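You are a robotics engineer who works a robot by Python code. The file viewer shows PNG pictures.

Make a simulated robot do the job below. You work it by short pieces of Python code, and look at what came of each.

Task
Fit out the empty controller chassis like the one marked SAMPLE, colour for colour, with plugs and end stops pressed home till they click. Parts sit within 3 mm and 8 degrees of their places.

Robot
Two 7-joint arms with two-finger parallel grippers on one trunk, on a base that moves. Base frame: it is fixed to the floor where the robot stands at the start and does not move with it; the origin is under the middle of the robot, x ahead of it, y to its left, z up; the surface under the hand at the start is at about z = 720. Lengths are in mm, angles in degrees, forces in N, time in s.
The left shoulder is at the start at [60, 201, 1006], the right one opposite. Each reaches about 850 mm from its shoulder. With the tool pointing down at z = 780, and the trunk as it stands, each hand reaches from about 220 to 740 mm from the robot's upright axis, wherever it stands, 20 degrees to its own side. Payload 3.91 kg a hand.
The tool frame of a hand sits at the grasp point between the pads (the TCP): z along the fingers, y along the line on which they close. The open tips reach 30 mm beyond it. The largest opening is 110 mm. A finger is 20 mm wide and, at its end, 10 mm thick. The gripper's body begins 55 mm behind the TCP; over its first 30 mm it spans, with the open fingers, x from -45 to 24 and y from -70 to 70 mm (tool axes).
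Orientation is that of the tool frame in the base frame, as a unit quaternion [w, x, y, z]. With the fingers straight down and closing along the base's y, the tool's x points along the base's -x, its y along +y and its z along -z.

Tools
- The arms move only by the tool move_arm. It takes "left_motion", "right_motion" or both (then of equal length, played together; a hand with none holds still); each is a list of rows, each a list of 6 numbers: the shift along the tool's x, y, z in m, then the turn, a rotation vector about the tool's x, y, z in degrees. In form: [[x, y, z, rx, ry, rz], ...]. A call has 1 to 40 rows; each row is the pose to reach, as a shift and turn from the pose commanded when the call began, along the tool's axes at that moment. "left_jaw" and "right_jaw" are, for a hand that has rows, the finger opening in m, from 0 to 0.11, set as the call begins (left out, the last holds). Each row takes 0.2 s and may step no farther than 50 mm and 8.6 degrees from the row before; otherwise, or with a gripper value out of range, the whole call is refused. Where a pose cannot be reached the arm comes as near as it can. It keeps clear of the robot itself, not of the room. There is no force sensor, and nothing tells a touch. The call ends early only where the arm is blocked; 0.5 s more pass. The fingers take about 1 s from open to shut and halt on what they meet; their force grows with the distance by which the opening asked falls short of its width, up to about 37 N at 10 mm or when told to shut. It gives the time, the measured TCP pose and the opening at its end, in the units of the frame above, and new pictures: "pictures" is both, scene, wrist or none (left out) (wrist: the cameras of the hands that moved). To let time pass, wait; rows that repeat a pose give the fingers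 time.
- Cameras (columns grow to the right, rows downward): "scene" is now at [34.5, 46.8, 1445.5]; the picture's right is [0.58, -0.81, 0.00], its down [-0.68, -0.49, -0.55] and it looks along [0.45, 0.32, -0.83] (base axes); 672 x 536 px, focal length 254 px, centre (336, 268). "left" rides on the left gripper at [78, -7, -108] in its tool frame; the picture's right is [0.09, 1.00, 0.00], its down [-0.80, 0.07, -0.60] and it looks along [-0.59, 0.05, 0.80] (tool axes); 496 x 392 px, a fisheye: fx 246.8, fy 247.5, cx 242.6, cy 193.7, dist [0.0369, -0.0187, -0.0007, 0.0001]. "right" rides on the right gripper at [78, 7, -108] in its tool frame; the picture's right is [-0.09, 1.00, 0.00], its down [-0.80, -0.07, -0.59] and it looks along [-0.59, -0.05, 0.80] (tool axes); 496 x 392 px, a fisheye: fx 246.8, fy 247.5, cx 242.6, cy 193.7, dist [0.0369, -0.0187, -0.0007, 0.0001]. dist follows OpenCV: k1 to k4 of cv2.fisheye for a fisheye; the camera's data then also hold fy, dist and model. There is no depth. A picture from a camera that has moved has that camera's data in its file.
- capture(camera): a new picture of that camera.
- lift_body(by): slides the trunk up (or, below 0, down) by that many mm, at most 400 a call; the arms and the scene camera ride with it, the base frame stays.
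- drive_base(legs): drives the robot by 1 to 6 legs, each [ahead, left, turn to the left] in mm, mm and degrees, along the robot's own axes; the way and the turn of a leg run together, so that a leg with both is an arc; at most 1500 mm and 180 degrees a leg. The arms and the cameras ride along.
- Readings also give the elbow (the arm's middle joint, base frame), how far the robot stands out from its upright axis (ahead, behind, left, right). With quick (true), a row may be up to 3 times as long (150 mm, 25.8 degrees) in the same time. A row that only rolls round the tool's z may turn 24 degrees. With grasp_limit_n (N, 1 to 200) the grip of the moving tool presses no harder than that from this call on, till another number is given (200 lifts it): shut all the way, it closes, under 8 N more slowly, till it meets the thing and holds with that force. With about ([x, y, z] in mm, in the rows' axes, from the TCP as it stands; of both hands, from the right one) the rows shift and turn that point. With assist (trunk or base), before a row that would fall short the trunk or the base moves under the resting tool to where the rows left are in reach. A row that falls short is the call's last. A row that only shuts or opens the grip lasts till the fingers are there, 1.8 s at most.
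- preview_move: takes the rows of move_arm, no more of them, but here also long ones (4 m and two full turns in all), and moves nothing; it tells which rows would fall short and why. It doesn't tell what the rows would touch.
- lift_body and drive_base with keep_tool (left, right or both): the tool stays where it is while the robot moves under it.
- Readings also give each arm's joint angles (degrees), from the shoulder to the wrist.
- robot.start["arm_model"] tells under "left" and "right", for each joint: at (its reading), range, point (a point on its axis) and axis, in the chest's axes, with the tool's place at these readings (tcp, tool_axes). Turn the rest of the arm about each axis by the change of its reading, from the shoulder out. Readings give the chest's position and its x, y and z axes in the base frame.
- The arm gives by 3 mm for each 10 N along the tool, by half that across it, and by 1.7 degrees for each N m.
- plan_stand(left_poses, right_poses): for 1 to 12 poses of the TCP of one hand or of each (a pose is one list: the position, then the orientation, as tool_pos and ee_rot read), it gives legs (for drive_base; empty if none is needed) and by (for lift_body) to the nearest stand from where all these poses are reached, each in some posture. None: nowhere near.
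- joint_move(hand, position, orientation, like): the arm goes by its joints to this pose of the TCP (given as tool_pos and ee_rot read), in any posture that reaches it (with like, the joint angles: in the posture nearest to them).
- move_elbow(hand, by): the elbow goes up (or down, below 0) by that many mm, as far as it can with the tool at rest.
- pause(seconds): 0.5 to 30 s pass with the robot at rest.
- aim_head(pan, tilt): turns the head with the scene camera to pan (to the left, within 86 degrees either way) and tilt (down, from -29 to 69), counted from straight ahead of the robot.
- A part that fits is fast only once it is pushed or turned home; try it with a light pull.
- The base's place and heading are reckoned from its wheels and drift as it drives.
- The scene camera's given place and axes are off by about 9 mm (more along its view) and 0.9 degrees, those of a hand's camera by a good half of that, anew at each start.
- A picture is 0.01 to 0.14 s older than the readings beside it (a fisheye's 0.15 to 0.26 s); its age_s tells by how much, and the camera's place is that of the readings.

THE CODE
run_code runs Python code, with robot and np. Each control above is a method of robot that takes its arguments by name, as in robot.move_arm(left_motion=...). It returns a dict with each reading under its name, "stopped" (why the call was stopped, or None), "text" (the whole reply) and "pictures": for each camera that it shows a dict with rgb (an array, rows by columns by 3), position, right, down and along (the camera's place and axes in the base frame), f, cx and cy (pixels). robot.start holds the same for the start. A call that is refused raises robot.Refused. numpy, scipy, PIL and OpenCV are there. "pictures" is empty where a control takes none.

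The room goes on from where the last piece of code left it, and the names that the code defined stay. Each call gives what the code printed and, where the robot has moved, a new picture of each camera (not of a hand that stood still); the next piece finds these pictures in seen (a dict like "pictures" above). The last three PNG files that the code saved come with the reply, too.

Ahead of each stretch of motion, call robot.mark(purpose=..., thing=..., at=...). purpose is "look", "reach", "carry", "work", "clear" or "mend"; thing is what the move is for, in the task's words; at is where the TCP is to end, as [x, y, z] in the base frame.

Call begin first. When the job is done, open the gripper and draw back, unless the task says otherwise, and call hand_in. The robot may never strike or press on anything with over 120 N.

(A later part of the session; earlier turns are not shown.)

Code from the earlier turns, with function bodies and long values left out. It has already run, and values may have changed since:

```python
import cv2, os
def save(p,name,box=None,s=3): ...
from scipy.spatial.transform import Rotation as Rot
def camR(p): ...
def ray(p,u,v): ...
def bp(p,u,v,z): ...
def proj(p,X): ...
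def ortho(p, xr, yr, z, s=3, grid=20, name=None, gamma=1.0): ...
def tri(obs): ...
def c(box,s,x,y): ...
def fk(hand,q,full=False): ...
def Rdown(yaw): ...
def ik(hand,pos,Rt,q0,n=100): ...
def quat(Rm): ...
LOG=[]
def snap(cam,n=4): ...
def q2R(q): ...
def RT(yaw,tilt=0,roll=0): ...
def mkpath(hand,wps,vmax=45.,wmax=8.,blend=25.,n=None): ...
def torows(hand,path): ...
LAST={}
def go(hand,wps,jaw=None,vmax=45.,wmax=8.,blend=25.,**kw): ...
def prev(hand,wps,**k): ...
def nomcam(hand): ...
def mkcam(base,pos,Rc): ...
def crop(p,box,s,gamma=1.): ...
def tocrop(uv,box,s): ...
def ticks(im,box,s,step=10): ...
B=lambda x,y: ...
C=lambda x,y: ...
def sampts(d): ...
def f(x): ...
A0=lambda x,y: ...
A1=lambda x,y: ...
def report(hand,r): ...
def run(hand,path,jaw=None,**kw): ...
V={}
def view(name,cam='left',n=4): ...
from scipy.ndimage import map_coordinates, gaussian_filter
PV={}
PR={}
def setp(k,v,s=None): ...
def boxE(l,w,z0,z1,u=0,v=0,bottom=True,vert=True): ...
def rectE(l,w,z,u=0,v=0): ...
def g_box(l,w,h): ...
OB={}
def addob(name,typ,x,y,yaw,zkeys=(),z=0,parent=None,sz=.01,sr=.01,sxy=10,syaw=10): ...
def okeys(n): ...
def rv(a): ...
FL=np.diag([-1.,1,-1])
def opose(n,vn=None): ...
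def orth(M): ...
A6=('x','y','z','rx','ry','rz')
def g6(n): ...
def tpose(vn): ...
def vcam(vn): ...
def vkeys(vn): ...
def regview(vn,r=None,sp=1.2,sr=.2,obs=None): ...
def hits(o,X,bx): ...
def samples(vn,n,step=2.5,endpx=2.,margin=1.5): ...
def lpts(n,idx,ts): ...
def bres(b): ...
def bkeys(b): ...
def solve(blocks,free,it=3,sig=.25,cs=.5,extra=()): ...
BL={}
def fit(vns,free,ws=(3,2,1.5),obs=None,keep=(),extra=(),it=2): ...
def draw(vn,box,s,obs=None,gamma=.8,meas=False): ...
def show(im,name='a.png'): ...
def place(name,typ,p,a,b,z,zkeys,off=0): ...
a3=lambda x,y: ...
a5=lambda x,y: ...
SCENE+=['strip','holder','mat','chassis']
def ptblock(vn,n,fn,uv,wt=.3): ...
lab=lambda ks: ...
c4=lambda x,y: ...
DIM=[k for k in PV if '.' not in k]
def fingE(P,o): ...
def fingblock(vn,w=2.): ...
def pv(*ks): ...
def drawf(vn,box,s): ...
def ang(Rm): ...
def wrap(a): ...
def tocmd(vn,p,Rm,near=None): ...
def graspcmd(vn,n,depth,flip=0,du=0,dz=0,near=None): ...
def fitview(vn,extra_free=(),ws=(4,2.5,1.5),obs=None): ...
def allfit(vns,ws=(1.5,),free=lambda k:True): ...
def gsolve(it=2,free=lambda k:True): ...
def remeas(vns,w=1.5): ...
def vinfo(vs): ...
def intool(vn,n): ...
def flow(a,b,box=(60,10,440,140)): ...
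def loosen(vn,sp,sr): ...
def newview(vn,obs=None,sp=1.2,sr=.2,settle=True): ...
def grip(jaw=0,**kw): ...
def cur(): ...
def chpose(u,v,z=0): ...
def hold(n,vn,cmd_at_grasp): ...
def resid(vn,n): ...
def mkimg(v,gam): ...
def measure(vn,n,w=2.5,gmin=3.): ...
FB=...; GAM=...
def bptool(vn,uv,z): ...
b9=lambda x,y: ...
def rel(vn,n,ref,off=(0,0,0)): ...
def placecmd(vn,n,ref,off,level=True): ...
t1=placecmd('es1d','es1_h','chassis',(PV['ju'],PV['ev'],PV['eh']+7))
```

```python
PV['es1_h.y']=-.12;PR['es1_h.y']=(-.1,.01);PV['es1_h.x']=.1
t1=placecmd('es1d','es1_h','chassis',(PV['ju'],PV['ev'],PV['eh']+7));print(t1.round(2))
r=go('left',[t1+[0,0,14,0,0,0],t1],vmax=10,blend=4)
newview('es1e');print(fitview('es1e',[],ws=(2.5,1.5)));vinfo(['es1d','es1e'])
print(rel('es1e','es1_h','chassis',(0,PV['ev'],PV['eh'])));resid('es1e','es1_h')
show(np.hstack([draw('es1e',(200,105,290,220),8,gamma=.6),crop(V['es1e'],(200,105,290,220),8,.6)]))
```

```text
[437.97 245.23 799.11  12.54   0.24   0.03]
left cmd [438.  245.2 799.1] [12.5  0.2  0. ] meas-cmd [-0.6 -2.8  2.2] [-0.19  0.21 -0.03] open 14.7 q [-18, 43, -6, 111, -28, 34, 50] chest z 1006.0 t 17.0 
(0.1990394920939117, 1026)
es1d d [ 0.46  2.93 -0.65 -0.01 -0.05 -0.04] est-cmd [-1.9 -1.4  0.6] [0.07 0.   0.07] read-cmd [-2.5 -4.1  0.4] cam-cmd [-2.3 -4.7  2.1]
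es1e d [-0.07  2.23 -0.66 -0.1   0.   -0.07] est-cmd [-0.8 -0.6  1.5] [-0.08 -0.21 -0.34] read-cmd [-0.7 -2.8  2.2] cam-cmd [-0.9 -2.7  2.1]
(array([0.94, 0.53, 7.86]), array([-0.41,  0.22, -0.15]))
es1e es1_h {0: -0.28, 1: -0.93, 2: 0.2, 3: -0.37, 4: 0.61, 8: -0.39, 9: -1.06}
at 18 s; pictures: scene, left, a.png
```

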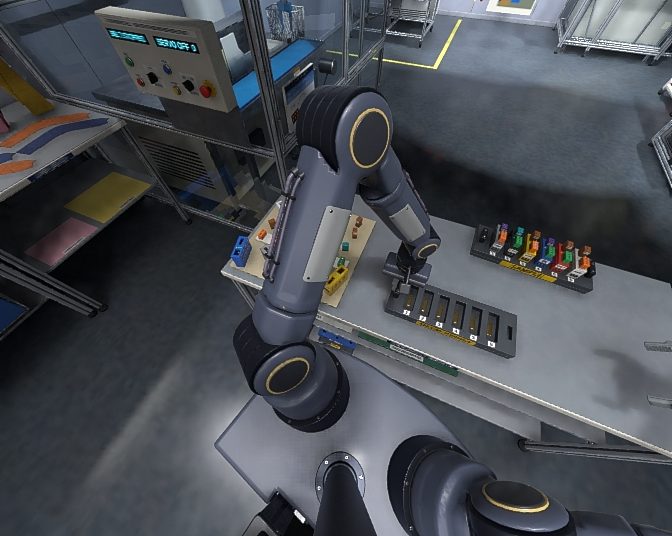

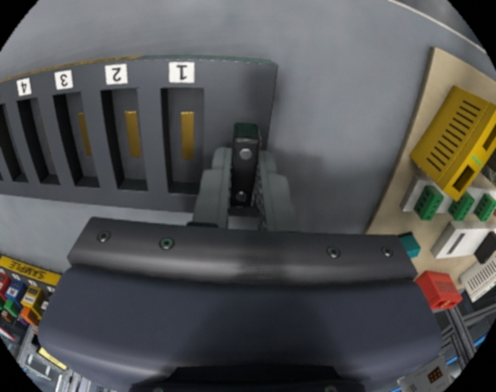

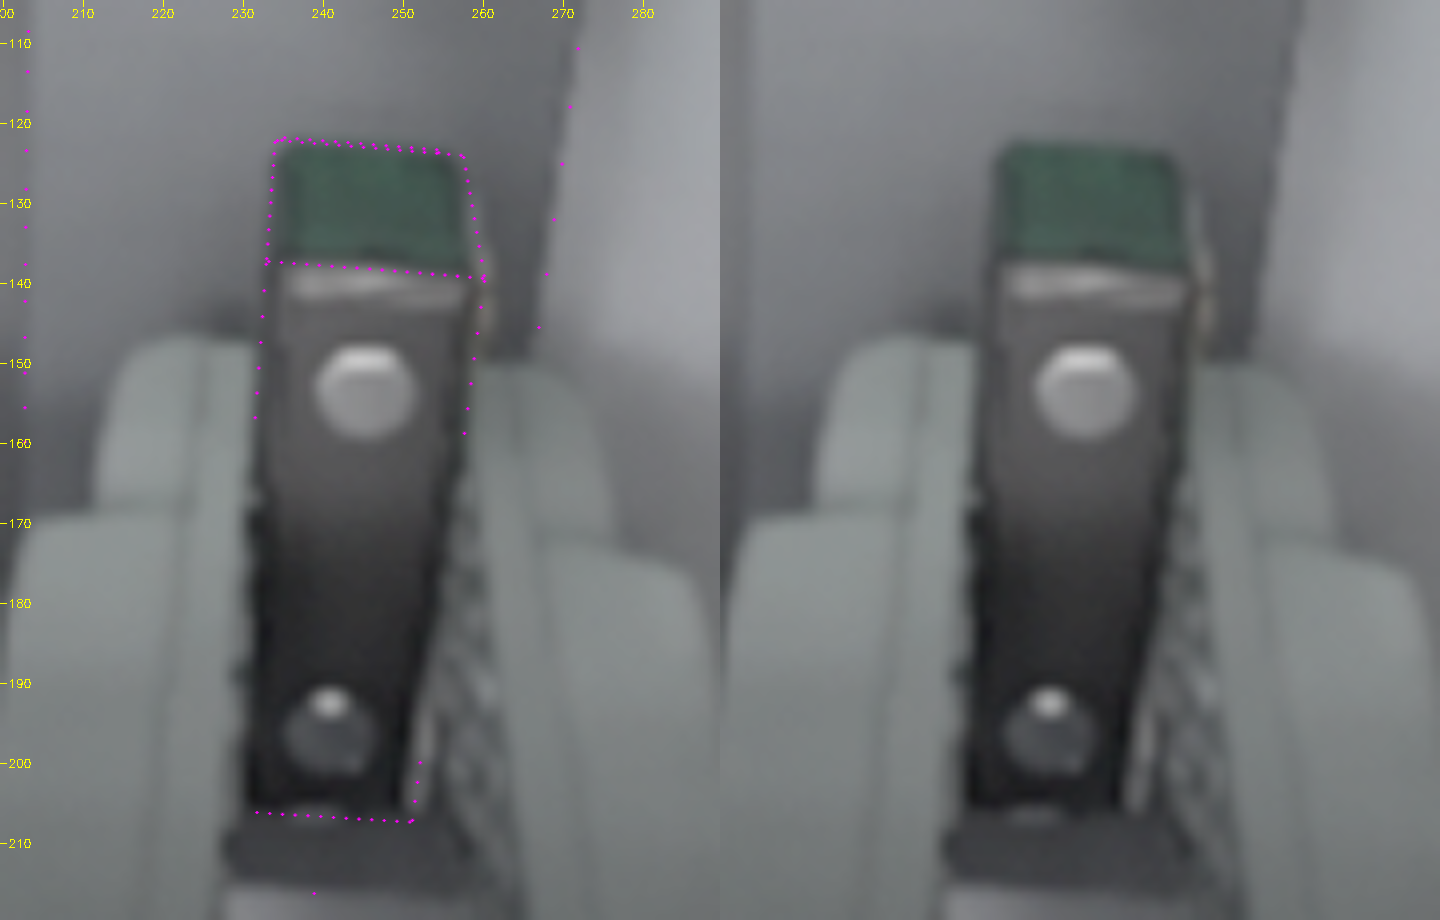

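```python
robot.mark(purpose='work',thing='first end stop',at=[437,244,792])
t2=placecmd('es1e','es1_h','chassis',(PV['ju'],PV['ev'],PV['eh']));t2[3:]=cur()[3:];print(t2.round(2))
r=run('left',np.array([t2+[0,0,6.5,0,0,0],t2+[0,0,2,0,0,0],t2+[0,0,-3,0,0,0],t2+[0,0,-6,0,0,0]]))
PR['es1_h.z']=(-14,1.5);PR['es1_h.x']=(0.1,.05)
newview('es1f',sp=3);print(fitview('es1f',[],ws=(4,2.5,1.5)));vinfo(['es1e','es1f'])
print(rel('es1f','es1_h','chassis',(0,PV['ev'],PV['eh'])));resid('es1f','es1_h')
show(np.hstack([draw('es1f',(200,105,290,220),8,gamma=.6),crop(V['es1f'],(200,105,290,220),8,.6)]))
```

```text
[436.87 244.34 791.25  12.54   0.24   0.03]
left cmd [436.9 244.3 785.3] [12.5  0.2  0. ] meas-cmd [ 0.  -3.   7.6] [ 0.06  0.01 -0.03] open 14.7 q [-18, 44, -7, 111, -28, 33, 51] chest z 1006.3 t 18.7 
(0.18618546029492394, 946)
es1e d [-0.07  2.23 -0.66 -0.1   0.   -0.07] est-cmd [-0.8 -0.6  1.5] [-0.08 -0.21 -0.34] read-cmd [-0.7 -2.8  2.2] cam-cmd [-0.9 -2.7  2.1]
es1f d [-0.59  2.28 -0.8  -0.08 -0.16 -0.08] est-cmd [-0.2 -0.4  7.1] [-0.06  0.16 -0.13] read-cmd [ 0.  -3.   7.6] cam-cmd [ 0.7 -2.2  8.1]
(array([ 0.42,  0.01, -0.43]), array([-0.2 , -0.16, -0.13]))
es1f es1_h {0: -0.14, 1: -0.82, 2: -0.01, 3: -0.3, 4: 0.48, 8: -0.1, 9: -0.72}
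at 19 s; pictures: scene, left, a.png
```

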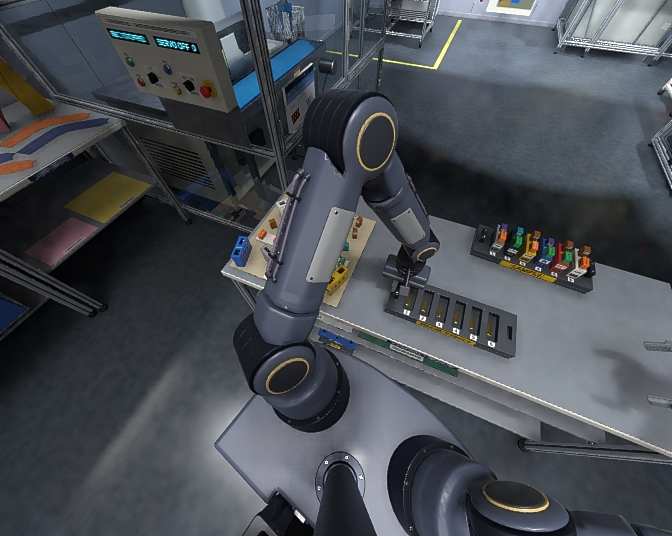

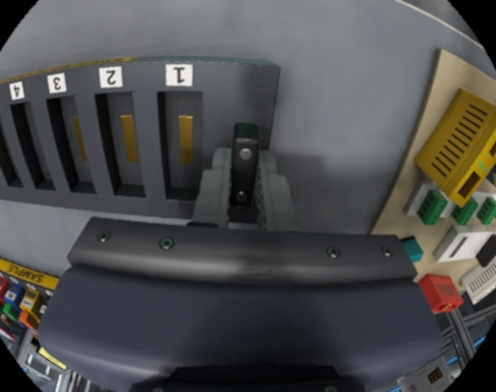

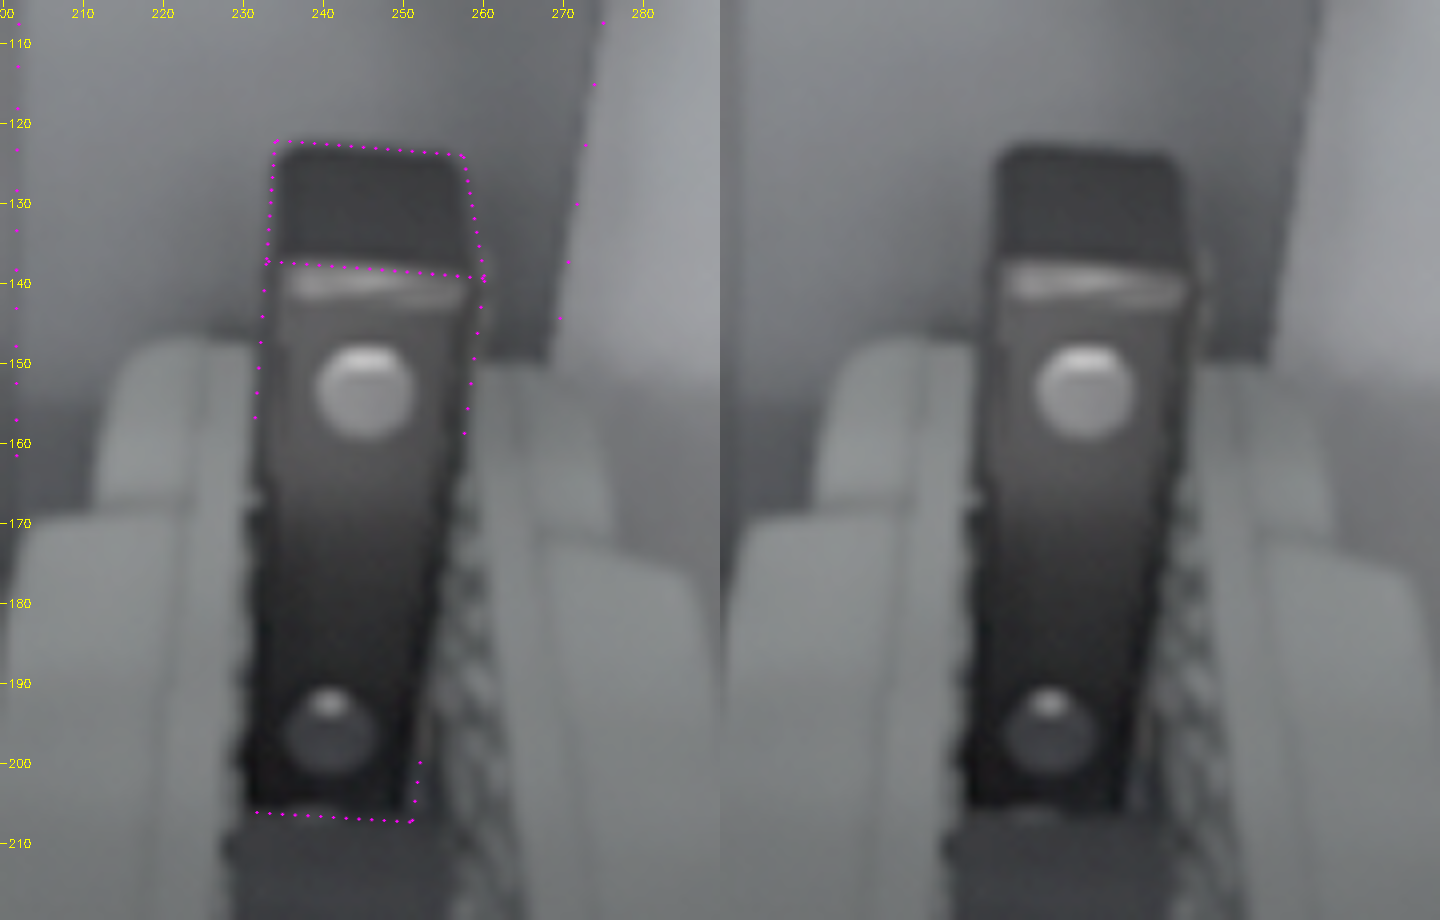

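```python
t3=cur();t3[2]=794.6
r=run('left',np.array([t3-[0,0,3,0,0,0],t3]))
newview('es1g',sp=3);print(fitview('es1g',[],ws=(4,2.5,1.5)));vinfo(['es1f','es1g'])
print(rel('es1g','es1_h','chassis',(0,PV['ev'],PV['eh'])));resid('es1g','es1_h');resid('es1g','chassis')
print(flow(V['es1f'],V['es1g'],(0,50,200,200)),flow(V['es1f'],V['es1g'],(380,40,480,220)))
```

```text
left cmd [436.9 244.3 794.6] [12.5  0.2  0. ] meas-cmd [-1.2 -2.8  0.5] [-0.4  -0.04 -0.03] open 14.7 q [-18, 43, -6, 111, -28, 33, 50] chest z 1004.9 t 20.0 
(0.1897106896484402, 955)
es1f d [-0.59  2.28 -0.8  -0.08 -0.16 -0.08] est-cmd [-0.2 -0.4  7.1] [-0.06  0.16 -0.13] read-cmd [ 0.  -3.   7.6] cam-cmd [ 0.7 -2.2  8.1]
es1g d [-0.12  2.83 -0.36 -0.03  0.01 -0.07] est-cmd [-0.4  0.3  0.7] [-0.07 -0.09 -0.51] read-cmd [-1.2 -2.7  0.6] cam-cmd [ 0.5 -2.3  1.5]
(array([0.27, 0.59, 2.52]), array([-0.58,  0.1 , -0.14]))
es1g es1_h {0: -0.26, 1: -0.94, 2: -0.01, 3: -0.35, 4: 0.48, 8: -0.26, 9: -0.94}
es1g chassis {0: 0.45, 2: 0.06, 3: 0.2, 12: -0.15, 13: -0.0, 14: 0.22, 15: 0.89, 16: -0.1, 17: -0.02, 18: 0.17, 19: -0.15, 20: -0.26, 21: 0.17, 22: 0.02, 23: 0.21, 24: -0.04, 25: -0.1, 26: 0.29, 27: -0.1, 28: -0.41, 29: 0.23, 30: -0.04, 31: 0.06, 32: -0.0, 33: -0.15, 34: 0.33, 35: -0.16, 36: -0.35, 37: 0.26, 38: -0.11, 39: -0.03, 40: 0.1, 41: -0.18, 42: 0.31, 43: -0.17, 45: 0.18, 46: -0.03, 47: -0.22}
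[[0.9836999773979187, -0.0071000000461936, 3.980799913406372], [0.0031999999191612005, 0.9876000285148621, -0.7404000163078308]] [[0.9927999973297119, 0.0044999998062849045, -1.6893999576568604], [-0.008899999782443047, 0.9951000213623047, 0.321399986743927]]
at 20 s; pictures: scene, left
```

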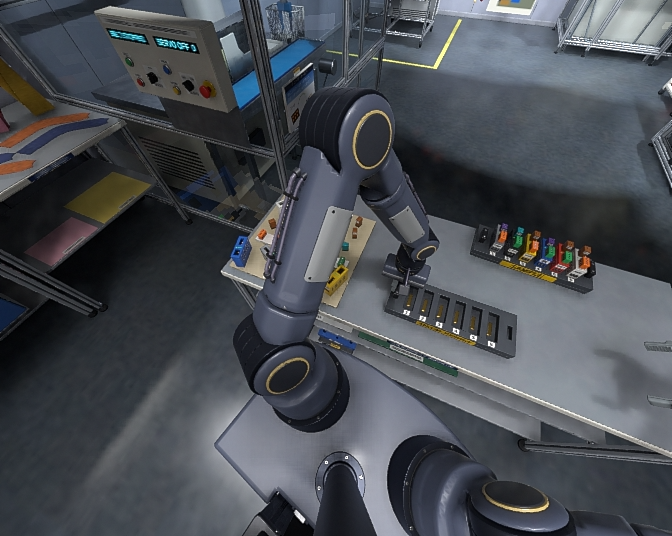

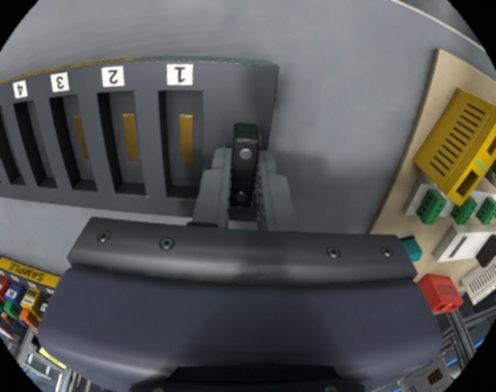

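```python
robot.mark(purpose='work',thing='first end stop',at=[437,244,792])
t=cur();t[1]-=.2
zs=[802,809,811,806,799,792,786,781,779.5]
r=run('left',np.array([np.r_[t[:2],z,t[3:]] for z in zs]))
newview('es1h',sp=3);print(fitview('es1h',[],ws=(4,2.5,1.5)));vinfo(['es1f','es1h'])
print(rel('es1h','es1_h','chassis',(0,PV['ev'],PV['eh'])));resid('es1h','es1_h')
print(flow(V['es1f'],V['es1h'],(0,50,200,200)),flow(V['es1f'],V['es1h'],(232,115,260,210)))
show(np.hstack([crop(V['es1f'],(200,105,290,220),8,.6),crop(V['es1h'],(200,105,290,220),8,.6)]))
```

```text
left cmd [436.9 244.1 779.5] [12.5  0.2  0. ] meas-cmd [-0.8 -3.   8.8] [ 0.06  0.01 -0.14] open 14.7 q [-18, 45, -7, 110, -28, 32, 51] chest z 1006.3 t 22.5 
(0.19635535489067327, 921)
es1f d [-0.59  2.28 -0.8  -0.08 -0.16 -0.08] est-cmd [-0.2 -0.4  7.1] [-0.06  0.16 -0.13] read-cmd [ 0.  -3.   7.6] cam-cmd [ 0.7 -2.2  8.1]
es1h d [ 0.23  2.6  -1.03 -0.09 -0.01  0.03] est-cmd [ 0.3 -0.1  7.6] [-0.06 -0.03 -0.01] read-cmd [-0.8 -3.   8.8] cam-cmd [ 0.9 -2.3  8.4]
(array([ 0.91, -0.01, -5.68]), array([-0.08,  0.03, -0.14]))
es1h es1_h {1: -0.72, 2: 0.88, 3: 0.52, 8: -0.17, 9: -0.2}
[[1.0155999660491943, 0.008899999782443047, -5.516900062561035], [-0.0034000000450760126, 1.0197999477386475, 0.8790000081062317]] [[1.0338000059127808, -0.017999999225139618, 0.4490000009536743], [0.019899999722838402, 1.0463999509811401, 1.434999942779541]]
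at 23 s; pictures: scene, left, a.png
```

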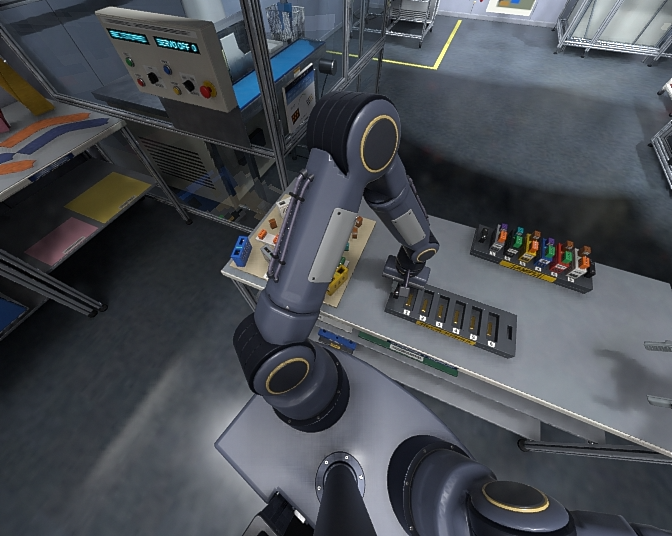

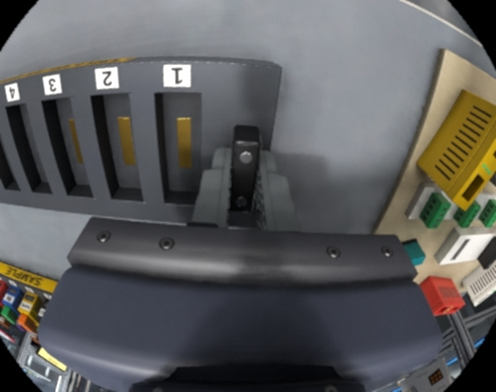

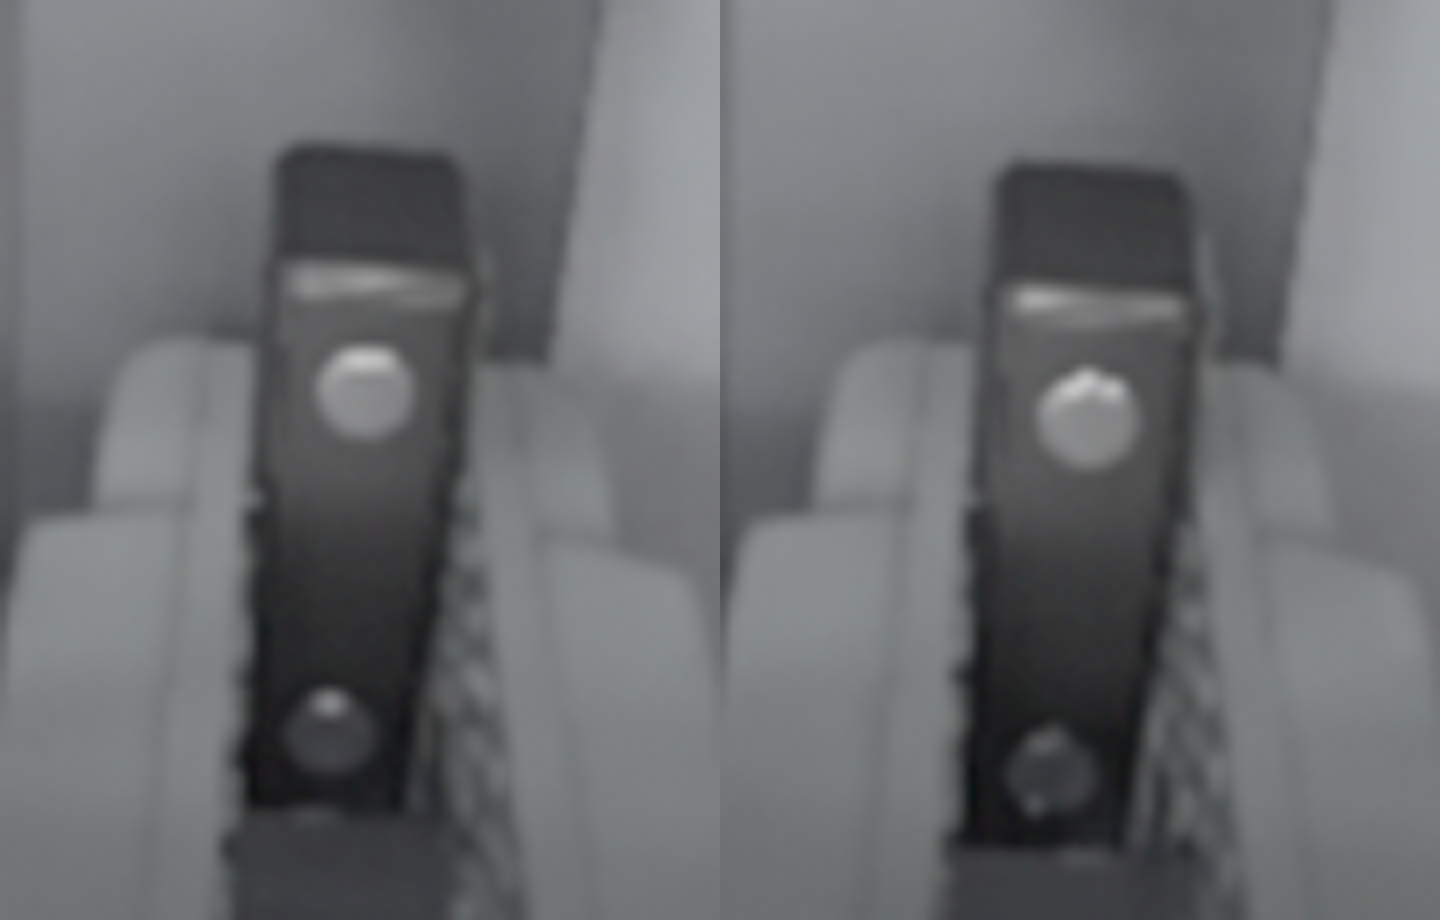

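```python
def rehold(vn,n,free=('z',),dz=0,ws=(3,2,1.5),sz=3):
    PV[n+'.z']+=dz;PR[n+'.z']=(PV[n+'.z'],sz)
    return fit([vn],lambda k:k in[n+'.'+a for a in free],ws=ws,obs=[n])
BL['es1d']=[b for b in BL['es1d'] if b['n']!='es1_h']
for v in('es1e','es1f','es1g'): BL[v]=[b for b in BL[v] if b['n']!='es1_h']
keep=[b for b in BL['es1h'] if b['n']!='es1_h']
rehold('es1h','es1_h',dz=5);pv('es1_h');resid('es1h','es1_h');print(rel('es1h','es1_h','chassis',(0,PV['ev'],PV['eh'])));BL['es1h']=keep
zs=tpose('es1h')[0][2];print(zs)
t3=cur();t3[2]=zs+2.2
r=run('left',np.array([t3-[0,0,3,0,0,0],t3]))
newview('es1i',sp=3);print(fitview('es1i',[],ws=(4,2.5,1.5)));vinfo(['es1h','es1i'])
print(rel('es1i','es1_h','chassis',(0,PV['ev'],PV['eh'])));resid('es1i','es1_h')
print(flow(V['es1h'],V['es1i'],(0,50,200,200)),flow(V['es1h'],V['es1i'],(380,40,480,220)),flow(V['es1h'],V['es1i'],(232,115,260,210)))
```

```text
es1_h.x=0.10(0.23) es1_h.z=-9.89(0.20) es1_h.yaw=0.13(0.16) es1_h.rx=-0.10(0.19) es1_h.ry=0.24(0.42)
es1h es1_h {0: 0.05, 1: -0.84, 2: -0.37, 3: 0.0, 8: -0.16, 9: -0.25}
(array([ 0.89, -0.01, -1.57]), array([-0.08,  0.03, -0.14]))
787.0704220677499
left cmd [436.9 244.1 789.3] [12.5  0.2  0. ] meas-cmd [-0.8 -3.  -1. ] [-0.05 -0.   -0.14] open 14.7 q [-18, 45, -7, 111, -28, 32, 51] chest z 1005.3 t 23.6 
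(0.1944258027745057, 935)
es1h d [ 0.23  2.6  -1.03 -0.09 -0.01  0.03] est-cmd [ 0.3 -0.1  7.6] [-0.06 -0.03 -0.01] read-cmd [-0.8 -3.   8.8] cam-cmd [ 0.9 -2.3  8.4]
es1i d [ 0.25  2.64 -0.97 -0.04 -0.03  0.02] est-cmd [ 0.3 -0.1 -2.2] [-0.07  0.02 -0.05] read-cmd [-0.8 -3.  -1. ] cam-cmd [ 0.8 -2.4 -1.4]
(array([ 0.87,  0.02, -1.55]), array([-0.12, -0.02, -0.15]))
es1i es1_h {0: 0.05, 1: -0.84, 2: -0.53, 3: 0.06, 8: -0.19, 9: -0.41}
[[0.9994000196456909, 0.00039999998989515007, 0.05609999969601631], [-0.0, 0.9991000294685364, 0.020999999716877937]] [[1.0011999607086182, -0.0006000000284984708, 0.07419999688863754], [0.00039999998989515007, 1.000100016593933, 0.014299999922513962]] [[1.0068000555038452, 0.0035000001080334187, -0.24459999799728394], [0.010300000198185444, 0.9955999851226807, 0.0035000001080334187]]
at 24 s; pictures: scene
```

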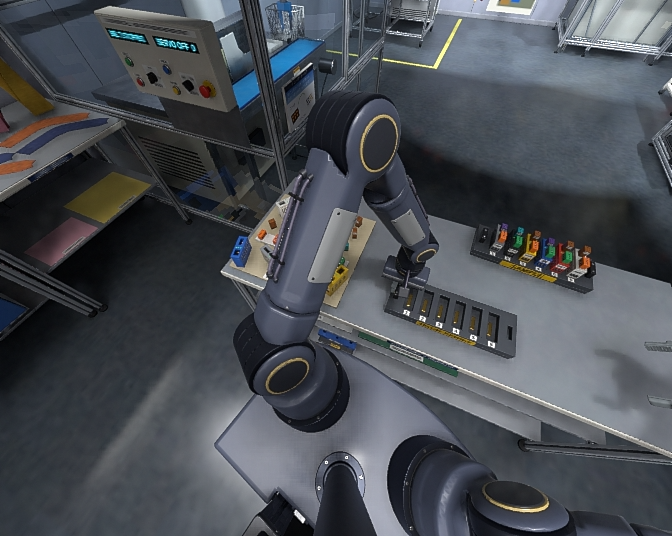

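```python
FREE=['es1c','es1d','es1e']
def predcmd(p,Rm,near=0):
    """command for world pose p,Rm with the offsets seen in free views nearby"""
    W=[];D=[];A=[]
    for v in FREE:
        tp,tR=tpose(v);cm=V[v]['cmd'];W.append(1/(40**2+np.sum((tp-p)**2))**1.5);D.append(cm[:3]-tp);A.append(Rot.from_matrix(RT(*cm[3:])@tR.T).as_rotvec())
    W=np.array(W)/sum(W);a=ang(Rot.from_rotvec(W@np.array(A)).as_matrix()@Rm);a[0]=near+wrap(a[0]-near)
    return np.r_[p+W@np.array(D),a]
def gpred(n,depth,flip=0,du=0,near=0):
    p,Rm=opose(n);yaw=np.degrees(np.arctan2(Rm[1,0],Rm[0,0]))
    return predcmd(p+Rm[:,0]*du+[0,0,30-depth],RT(yaw+flip),near)
def up(t,z): return np.r_[t[:2],z,t[3:]]
def setdown(n,parent,u,v,z,nofit=True):
    SCENE.remove(n+'_h');addob(n+'_p',OB[n]['type'],u,v,0,z=z,parent=parent,sz=1,sr=.01,sxy=.6,syaw=.7);OB[n+'_p']['nofit']=nofit;SCENE.append(n+'_p')
def mark(purpose,thing,t): robot.mark(purpose=purpose,thing=thing,at=[round(float(x),1) for x in t[:3]])
def dropheld(n):
    for v in BL: BL[v]=[b for b in BL[v] if b['n']!=n+'_h']
setdown('es1','chassis',0,PV['ev'],PV['eh']);dropheld('es1')
g=gpred('es2',15);print(g.round(1))
mark('clear','first end stop',up(cur(),845))
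grip(36)
mark('reach','second end stop',g)
r=go('left',[up(cur(),850),up(g,850),g],blend=30)
grip(0)
def gripview(vn,n,ws=(4,2.5,1.5)):
    """picture just after closing: the part still stands where it was; hand it over to the tool frame"""
    LOG.append(('left',cur(),LAST['left']));newview(vn,settle=False,sp=2.5)
    keep=OB[n].get('nofit');OB[n]['nofit']=True
    print(fitview(vn,ws=ws));OB[n]['nofit']=keep;FREE.append(vn);vinfo([vn])
    q=hold(n,vn,cur());V[vn]['obs']=list(SCENE)
    PR[n+'_h.y']=(-.1,.12);PR[n+'_h.yaw']=(PR[n+'_h.yaw'][0],.3);PR[n+'_h.rx']=(0,.3);PR[n+'_h.z']=(q[2],.05)
    k=BL[vn];fit([vn],lambda k:k.startswith(n+'_h.'),ws=(2.5,1.5),obs=[n+'_h']);pv(n+'_h');resid(vn,n+'_h');BL[vn]=k
gripview('es2a','es2')
show(draw('es2a',(120,20,400,230),4.5))
```

```text
[453.9 642.6 786.4  13.5   0.3  -0.1]
left cmd [436.9 244.1 789.3] [12.5  0.2  0. ] meas-cmd [-2.3 -1.2  0.9] [ 0.06  0.01 -0.14] open 35.8 q [-19, 44, -7, 111, -28, 32, 51] chest z 1007.0 t 24.8 
left cmd [453.9 642.6 786.4] [13.5  0.3 -0.1] meas-cmd [-3.8 -0.2  1.5] [-0.25  0.3  -0.05] open 35.8 q [34, 39, -7, 84, -15, 46, -16] chest z 1006.1 t 28.4 
left cmd [453.9 642.6 786.4] [13.5  0.3 -0.1] meas-cmd [-3.2 -2.3  0.5] [-0.12  0.2  -0.05] open 14.7 q [34, 39, -7, 84, -15, 45, -16] chest z 1006.1 t 29.4 
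(0.2585631506766337, 823)
es2a d [ 0.26 -1.27 -1.19 -0.22  0.05  0.01] est-cmd [-2.7 -2.2 -0.4] [-0.09 -0.32 -0.29] read-cmd [-3.2 -2.3  0.5] cam-cmd [-2.6  0.5  1.1]
held [  1.53  -1.08 -14.77] 0
es2_h.x=1.86(0.09) es2_h.y=-0.20(0.07) es2_h.z=-14.77(0.05) es2_h.yaw=-0.10(0.19) es2_h.rx=-0.03(0.26) es2_h.ry=0.21(0.30)
es2a es2_h {0: 0.0, 1: -0.19, 2: -0.05, 3: 0.38, 4: 0.04, 8: 0.22, 9: -0.54}
at 29 s; pictures: scene, left, a.png
```

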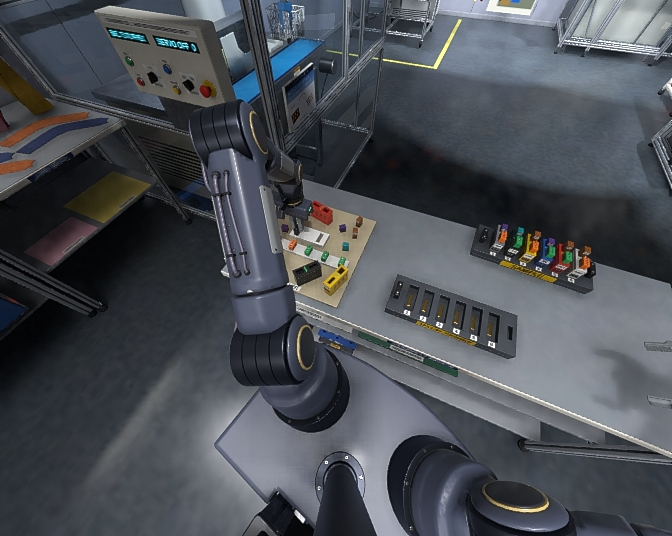

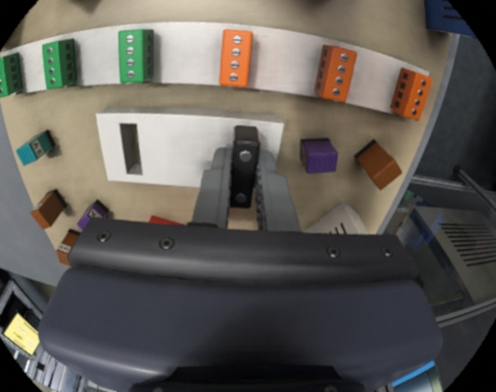

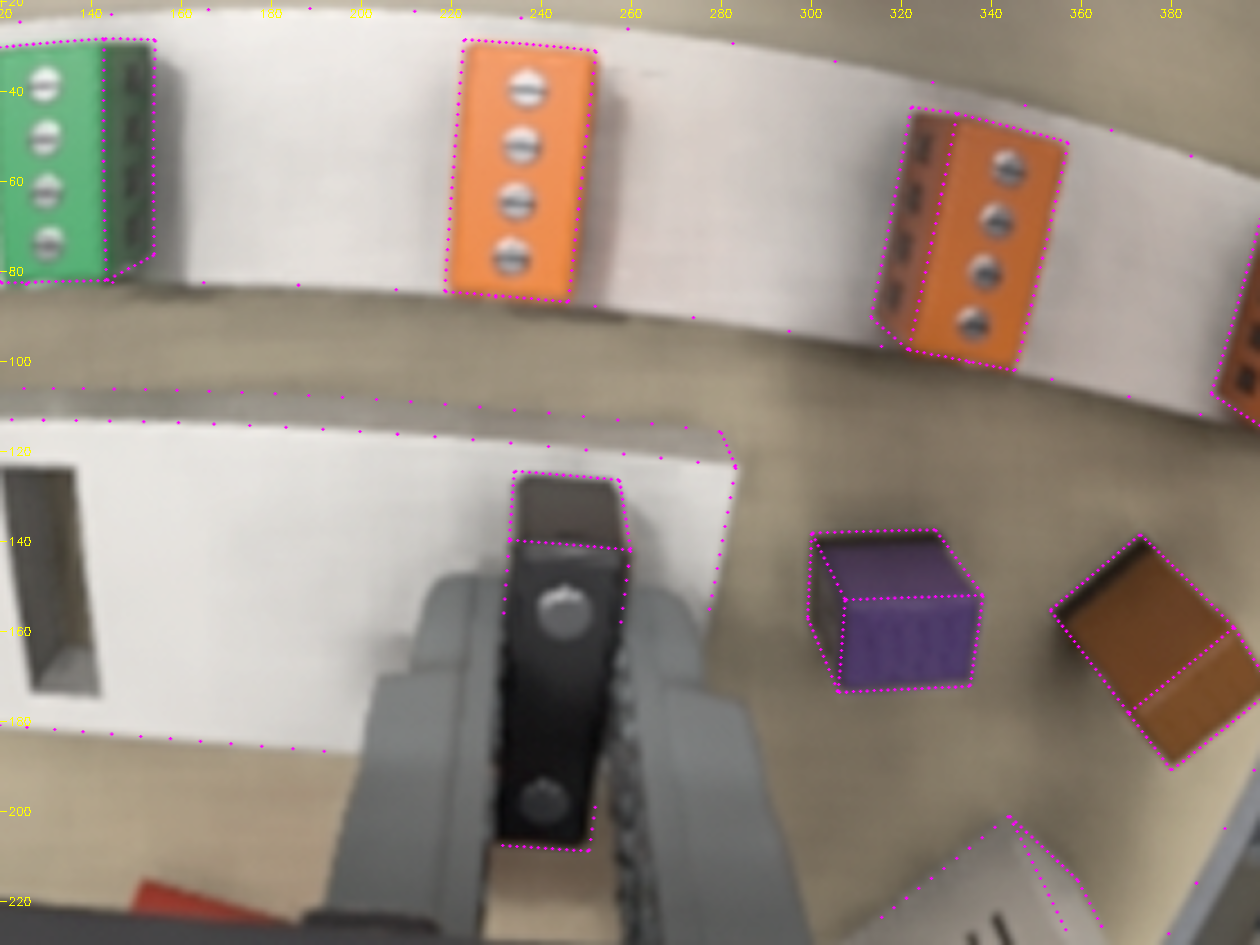

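```python
def heldrel(n):
    h=n+'_h';return np.array([PV[h+'.x'],PV[h+'.y'],PV[h+'.z']]),rv(np.array([0,0,PV[h+'.yaw']]))@rv(np.array([PV[h+'.rx'],PV[h+'.ry'],0]))
def ppred(n,ref,off,near=0):
    q,Rq=heldrel(n);p2,R2=opose(ref);Rt=R2@Rq.T
    return predcmd(p2+R2@np.array(off,float)-Rt@q,Rt@FL,near)
def hoverview(vn,n,ref,off,free=('x','ry'),ws=(4,2.5,1.5),reffree=False):
    newview(vn,sp=2.5);h=n+'_h';OB[h]['nofit']=True
    o=fitview(vn,[ref] if reffree else [],ws=ws);OB[h]['nofit']=False;k=BL[vn]
    PR[h+'.x']=(PV[h+'.x'],.5)
    fit([vn],lambda k:k in[h+'.'+a for a in free],ws=(2.5,1.5),obs=[h]);resid(vn,h);BL[vn]=k
    print(o);vinfo([vn]);pv(h);print('REL',rel(vn,h,ref,off))
off=(0,-PV['ev'],PV['eh'])
t=ppred('es2','chassis',np.add(off,(0,0,20)));print(t.round(1))
mark('carry','second end stop',t-[0,0,20,0,0,0])
r=go('left',[up(cur(),852),up(t,852),t],blend=25)
hoverview('es2b','es2','chassis',off);FREE.append('es2b');resid('es2b','chassis')
show(draw('es2b',(200,40,496,230),5,gamma=.65))
```

```text
[505.1 -60.8 812.6  12.9   0.3   0.2]
left cmd [505.1 -60.8 812.6] [12.9  0.3  0.2] meas-cmd [-3.2 -2.8  4. ] [-0.    0.32 -0.  ] open 14.7 q [-42, 76, 0, 54, -17, 65, 64] chest z 1004.9 t 34.5 
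es2b es2_h {0: -0.02, 1: -0.76, 2: -0.06, 3: 0.06, 4: 0.61, 8: -0.98, 9: -0.44}
(0.40281022240674647, 386)
es2b d [ 1.88 -0.3   0.33  0.19  1.01  0.25] est-cmd [-1.1 -2.6  4.2] [ 0.33 -1.22  0.45] read-cmd [-3.1 -2.7  4.1] cam-cmd [-2.8 -1.9  3.6]
es2_h.x=1.99(0.09) es2_h.y=-0.20(0.07) es2_h.z=-14.77(0.05) es2_h.yaw=-0.10(0.19) es2_h.rx=-0.03(0.26) es2_h.ry=0.64(0.31)
REL (array([-0.14, -1.31, 23.22]), array([0.57, 1.53, 0.34]))
es2b chassis {0: 0.55, 2: -0.27, 3: -0.21, 12: -0.04, 13: -0.24, 14: -0.48, 15: -0.57, 16: 0.76, 17: 0.4, 18: 0.32, 19: 0.7, 20: -0.0, 21: -1.12, 22: -0.47, 23: -1.09, 24: 0.68, 25: -0.41, 26: 0.37, 27: -0.04, 28: -0.17, 29: -2.08, 30: -0.51, 32: 0.54, 33: -1.57, 34: 0.34, 35: -1.1, 36: -0.36, 37: 1.93, 38: -0.33, 40: 0.35, 41: 1.48, 42: 0.4, 44: -0.31, 45: -0.07, 46: -0.13, 48: 0.23, 49: 1.36, 50: 0.14, 52: -0.26, 53: 0.55, 56: 0.06, 57: 0.59, 58: 0.12, 64: -0.17}
at 35 s; pictures: scene, left, a.png
```

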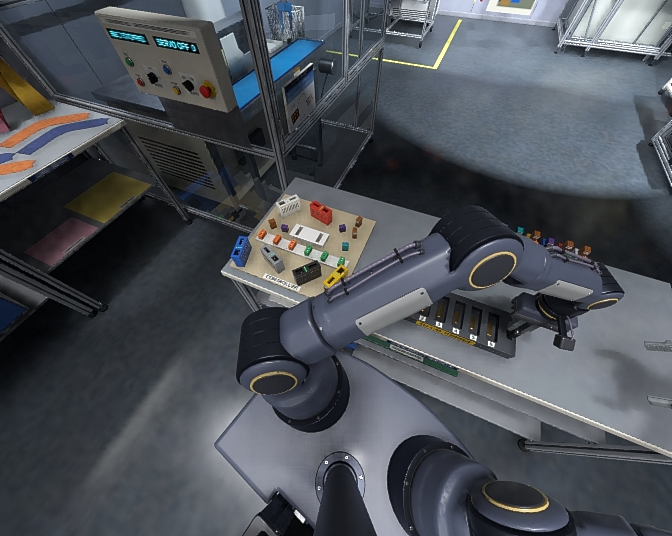

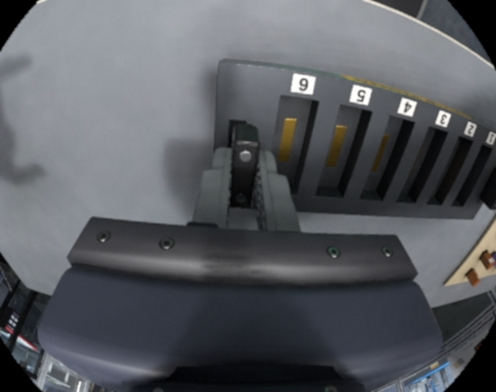

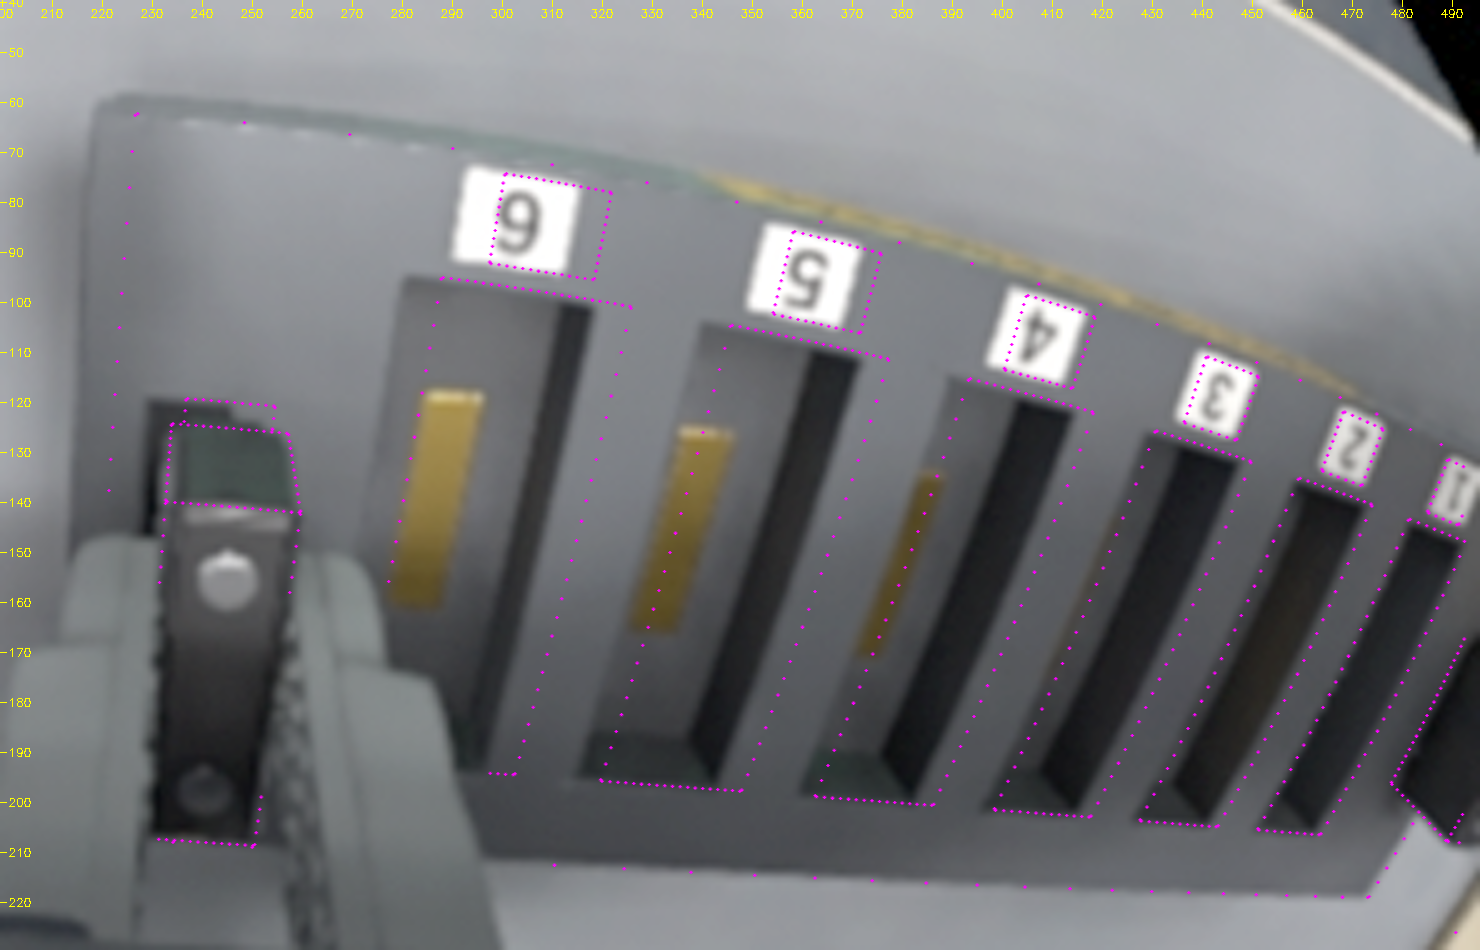

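```python
def coarse(vn,rng=7.,obs=None):
    v=V[vn]
    if 'lin' not in v: mkimg(v,GAM)
    im=v['img'];gx=np.stack([cv2.GaussianBlur(np.gradient(im[...,i],axis=1),(0,0),.8) for i in range(3)],-1);gy=np.stack([cv2.GaussianBlur(np.gradient(im[...,i],axis=0),(0,0),.8) for i in range(3)],-1)
    X=[];N=[]
    for n in v['obs']:
        if OB[n].get('nofit') or OB[n]['parent']=='tool' or (obs and n not in obs): continue
        s=samples(vn,n,step=4)
        if s is None: continue
        p,Rm=opose(n,vn);X.append(lpts(n,s[0],s[1])@Rm.T+p);N.append(s[3])
    X=np.concatenate(X);N=np.concatenate(N);cam=vcam(vn);best=(-1,None)
    g=np.arange(-rng,rng+.1,1.)
    for dz in(-3,-1.5,0,1.5,3):
      for dx in g:
        for dy in g:
            uv=proj(cam,X-[dx,dy,dz]);u=np.clip(uv[:,0].round().astype(int),0,495);w=np.clip(uv[:,1].round().astype(int),0,391)
            sc=np.minimum(np.linalg.norm(gx[w,u]*N[:,:1]+gy[w,u]*N[:,1:],axis=1),20).mean()
            if sc>best[0]:best=(sc,(dx,dy,dz))
    for a,d in zip('xyz',best[1]):PV['v_'+vn+'.'+a]+=d
    return best
def fitview(vn,extra_free=(),ws=(2.5,1.8,1.3),obs=None,co=True):
    if co: coarse(vn)
    return fit([vn],lambda k:k.startswith('v_'+vn+'.') or k.split('.')[0] in extra_free,ws=ws,obs=obs)
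for a in A6: PV['v_es2b.'+a]=0
OB['es2_h']['nofit']=True;print(fitview('es2b'));vinfo(['es2b'])
for v in('es2a','es2b','es1d','es1e','es1c'): loosen(v,1.0,.2)
for v in('es1f','es1h','es1i'): BL.pop(v)
for v in ('es2a','es2b','es1e','es1g'): FB.append(fingblock(v,1.5))
def remeas(vns,w=1.5):
    for vn in vns: BL[vn]=[b for b in(measure(vn,n,w) for n in V[vn]['obs'] if not OB[n].get('nofit') and OB[n]['parent']!='tool') if b]
for i in range(2):
    remeas(list(BL),1.3);print(gsolve())
pv(*DIM);pv('leftHE');pv('chassis');vinfo(BL);resid('es2b','chassis');resid('es1d','chassis')
show(draw('es2b',(200,40,496,230),5,gamma=.65))
```

```text
(0.19262211552450487, 607)
es2b d [-0.45  5.73 -0.82 -0.05 -0.19  0.06] est-cmd [-3.4  3.4  3. ] [ 0.15 -0.1  -0.06] read-cmd [-3.1 -2.7  4.1] cam-cmd [-2.8 -1.9  3.6]
(0.17742967555176903, 12576)
(0.17482021237056855, 12564)
ml=41.64(0.07) mw=13.74(0.05) mH=57.62(0.11) pl=15.67(0.03) pw=7.67(0.02) ph=19.36(0.07) el=24.10(0.06) ew=7.53(0.04) eh=24.94(0.15) sl=10.78(0.03) sw=7.90(0.03) bH=34.56(0.11) tH=29.07(0.11) fH=24.80(0.14) pu=-21.08(0.08) ql=13.34(0.07) qw=5.43(0.06) su=22.77(0.07) rl=11.36(0.06) rw=8.35(0.06) zm=729.85(0.61) stl=19.76(0.05) stw=169.42(0.30) stH=8.88(0.09) hl=27.78(0.07) hw=64.72(0.12) hH=16.46(0.11) matl=188.34(0.34) matw=193.33(0.33) cl=61.89(0.12) cw=175.02(0.28) cH=30.56(0.42) pitch=45.96(0.07) kl=42.41(0.07) kw=14.59(0.04) ku=-0.46(0.07) ev=157.82(0.26) jl=20.54(0.13) jw=6.60(0.07) ju=-0.28(0.12) lu=-52.81(0.11) ll=6.62(0.03) lw=8.05(0.03) zt=723.08(0.72) fx=9.97(0.05) fz=30.12(0.30) fo=0.86(0.03)
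leftHE.x=-1.05(0.16) leftHE.y=-0.79(0.12) leftHE.z=-3.78(0.36) leftHE.rx=-0.26(0.04) leftHE.ry=0.64(0.07) leftHE.rz=-0.07(0.05)
chassis.x=471.70(0.52) chassis.y=88.12(0.53) chassis.yaw=12.79(0.06)
L0 d [ 1.1  -0.32 -0.32 -0.03 -0.1   0.03] [ 336.5  409.9 1034.4] [ 0.01  0.02 -0.15]
L1 d [-0.22 -1.88  0.77  0.12 -0.15 -0.1 ] [ 352.  541. 1035.] [-0.2   0.   -0.11]
es1a d [ 1.24 -0.32 -0.8  -0.07  0.05  0.07] est-cmd [-0.1 -2.   1.3] [-0.03 -0.42 -0.1 ] read-cmd [-1.4 -2.4  1.8] cam-cmd [-1.3 -0.9  2.4]
R0 d [-1.45 -5.12  6.57 -0.13  0.1   0.02] [307.1  12.3 989.8] [ 0.14 -0.04 -0.27]
R1 d [-2.59 -6.62  5.78 -0.04 -0.06 -0.07] [321.3 143.6 990. ] [-0.08 -0.01 -0.25]
es1b d [ 0.43 -0.67  2.84 -0.08  0.12 -0.03] est-cmd [-0.3 -3.   3.5] [-0.06 -0.42  0.08] read-cmd [-1.2 -2.6  0.5] cam-cmd [-0.3 -2.1  0.8]
es1c d [-0.06 -0.3  -0.78 -0.03  0.01 -0.01] est-cmd [-0.9 -2.8  0.2] [-0.05 -0.3   0.11] read-cmd [-1.3 -2.7  0.8] cam-cmd [-0.4 -2.3  1.1]
es1d d [ 0.47  1.11 -0.1  -0.02 -0.03 -0.06] est-cmd [-1.9 -3.3  1.2] [ 0.06 -0.01  0.07] read-cmd [-2.5 -4.1  0.4] cam-cmd [-2.3 -4.7  2.1]
es1e d [-0.05  0.42 -0.25 -0.11  0.03 -0.08] est-cmd [-0.8 -2.4  1.9] [-0.09 -0.24 -0.34] read-cmd [-0.7 -2.8  2.2] cam-cmd [-0.9 -2.7  2.1]
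es1g d [-0.12  0.99  0.01 -0.02  0.02 -0.08] est-cmd [-0.4 -1.5  1. ] [-0.08 -0.11 -0.51] read-cmd [-1.2 -2.7  0.6] cam-cmd [ 0.5 -2.3  1.5]
es2a d [ 0.09 -0.6  -0.83 -0.18  0.05  0.  ] est-cmd [-2.8 -1.5 -0. ] [-0.1  -0.31 -0.25] read-cmd [-3.2 -2.3  0.5] cam-cmd [-2.6  0.5  1.1]
es2b d [ 0.27  1.65 -0.34 -0.05 -0.19  0.05] est-cmd [-2.7 -0.6  3.5] [ 0.14 -0.1  -0.06] read-cmd [-3.1 -2.7  4.1] cam-cmd [-2.8 -1.9  3.6]
es2b chassis {0: 0.26, 1: -0.13, 2: 0.0, 3: -0.23, 12: 0.02, 13: 0.09, 14: -0.05, 15: -0.52, 16: 0.3, 17: 0.09, 18: -0.02, 20: -0.02, 21: 0.04, 22: -0.11, 23: -0.37, 24: 0.22, 25: 0.08, 26: 0.07, 27: 0.12, 28: -0.14, 29: -0.11, 30: -0.2, 31: -0.36, 32: 0.09, 33: 0.18, 34: 0.02, 35: 0.15, 36: -0.18, 37: -0.22, 38: -0.08, 39: -0.3, 40: -0.07, 41: 0.18, 42: 0.12, 43: 0.15, 44: -0.04, 45: -0.19, 46: 0.07, 47: -0.19, 48: -0.02, 49: 0.21, 50: 0.04, 51: 0.19, 52: 0.12, 53: -0.74, 55: -0.03, 56: -0.07, 57: 0.15, 58: -0.04, 59: 0.18, 64: 0.03, 65: -0.02, 67: -0.24}
es1d chassis {0: 0.37, 2: -0.01, 3: 0.24, 12: 0.09, 13: -0.09, 14: 0.1, 15: 0.93, 16: -0.02, 17: 0.02, 18: 0.05, 19: -0.09, 20: -0.07, 21: 0.06, 22: 0.06, 23: 0.46, 24: -0.05, 25: 0.0, 26: 0.1, 27: -0.08, 28: -0.12, 29: 0.16, 30: -0.04, 31: 0.24, 32: 0.02, 33: -0.11, 34: 0.1, 35: -0.11, 36: -0.13, 37: 0.22, 38: -0.07, 39: 0.14, 40: 0.02, 41: -0.13, 42: 0.1, 43: -0.16, 44: -0.08, 45: 0.22, 46: -0.05, 47: -0.03, 48: 0.11, 49: -0.22, 50: 0.12, 51: -0.16, 54: 0.01, 55: -0.45, 60: 0.01, 61: -0.07, 63: -0.02}
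at 35 s; pictures: a.png
```

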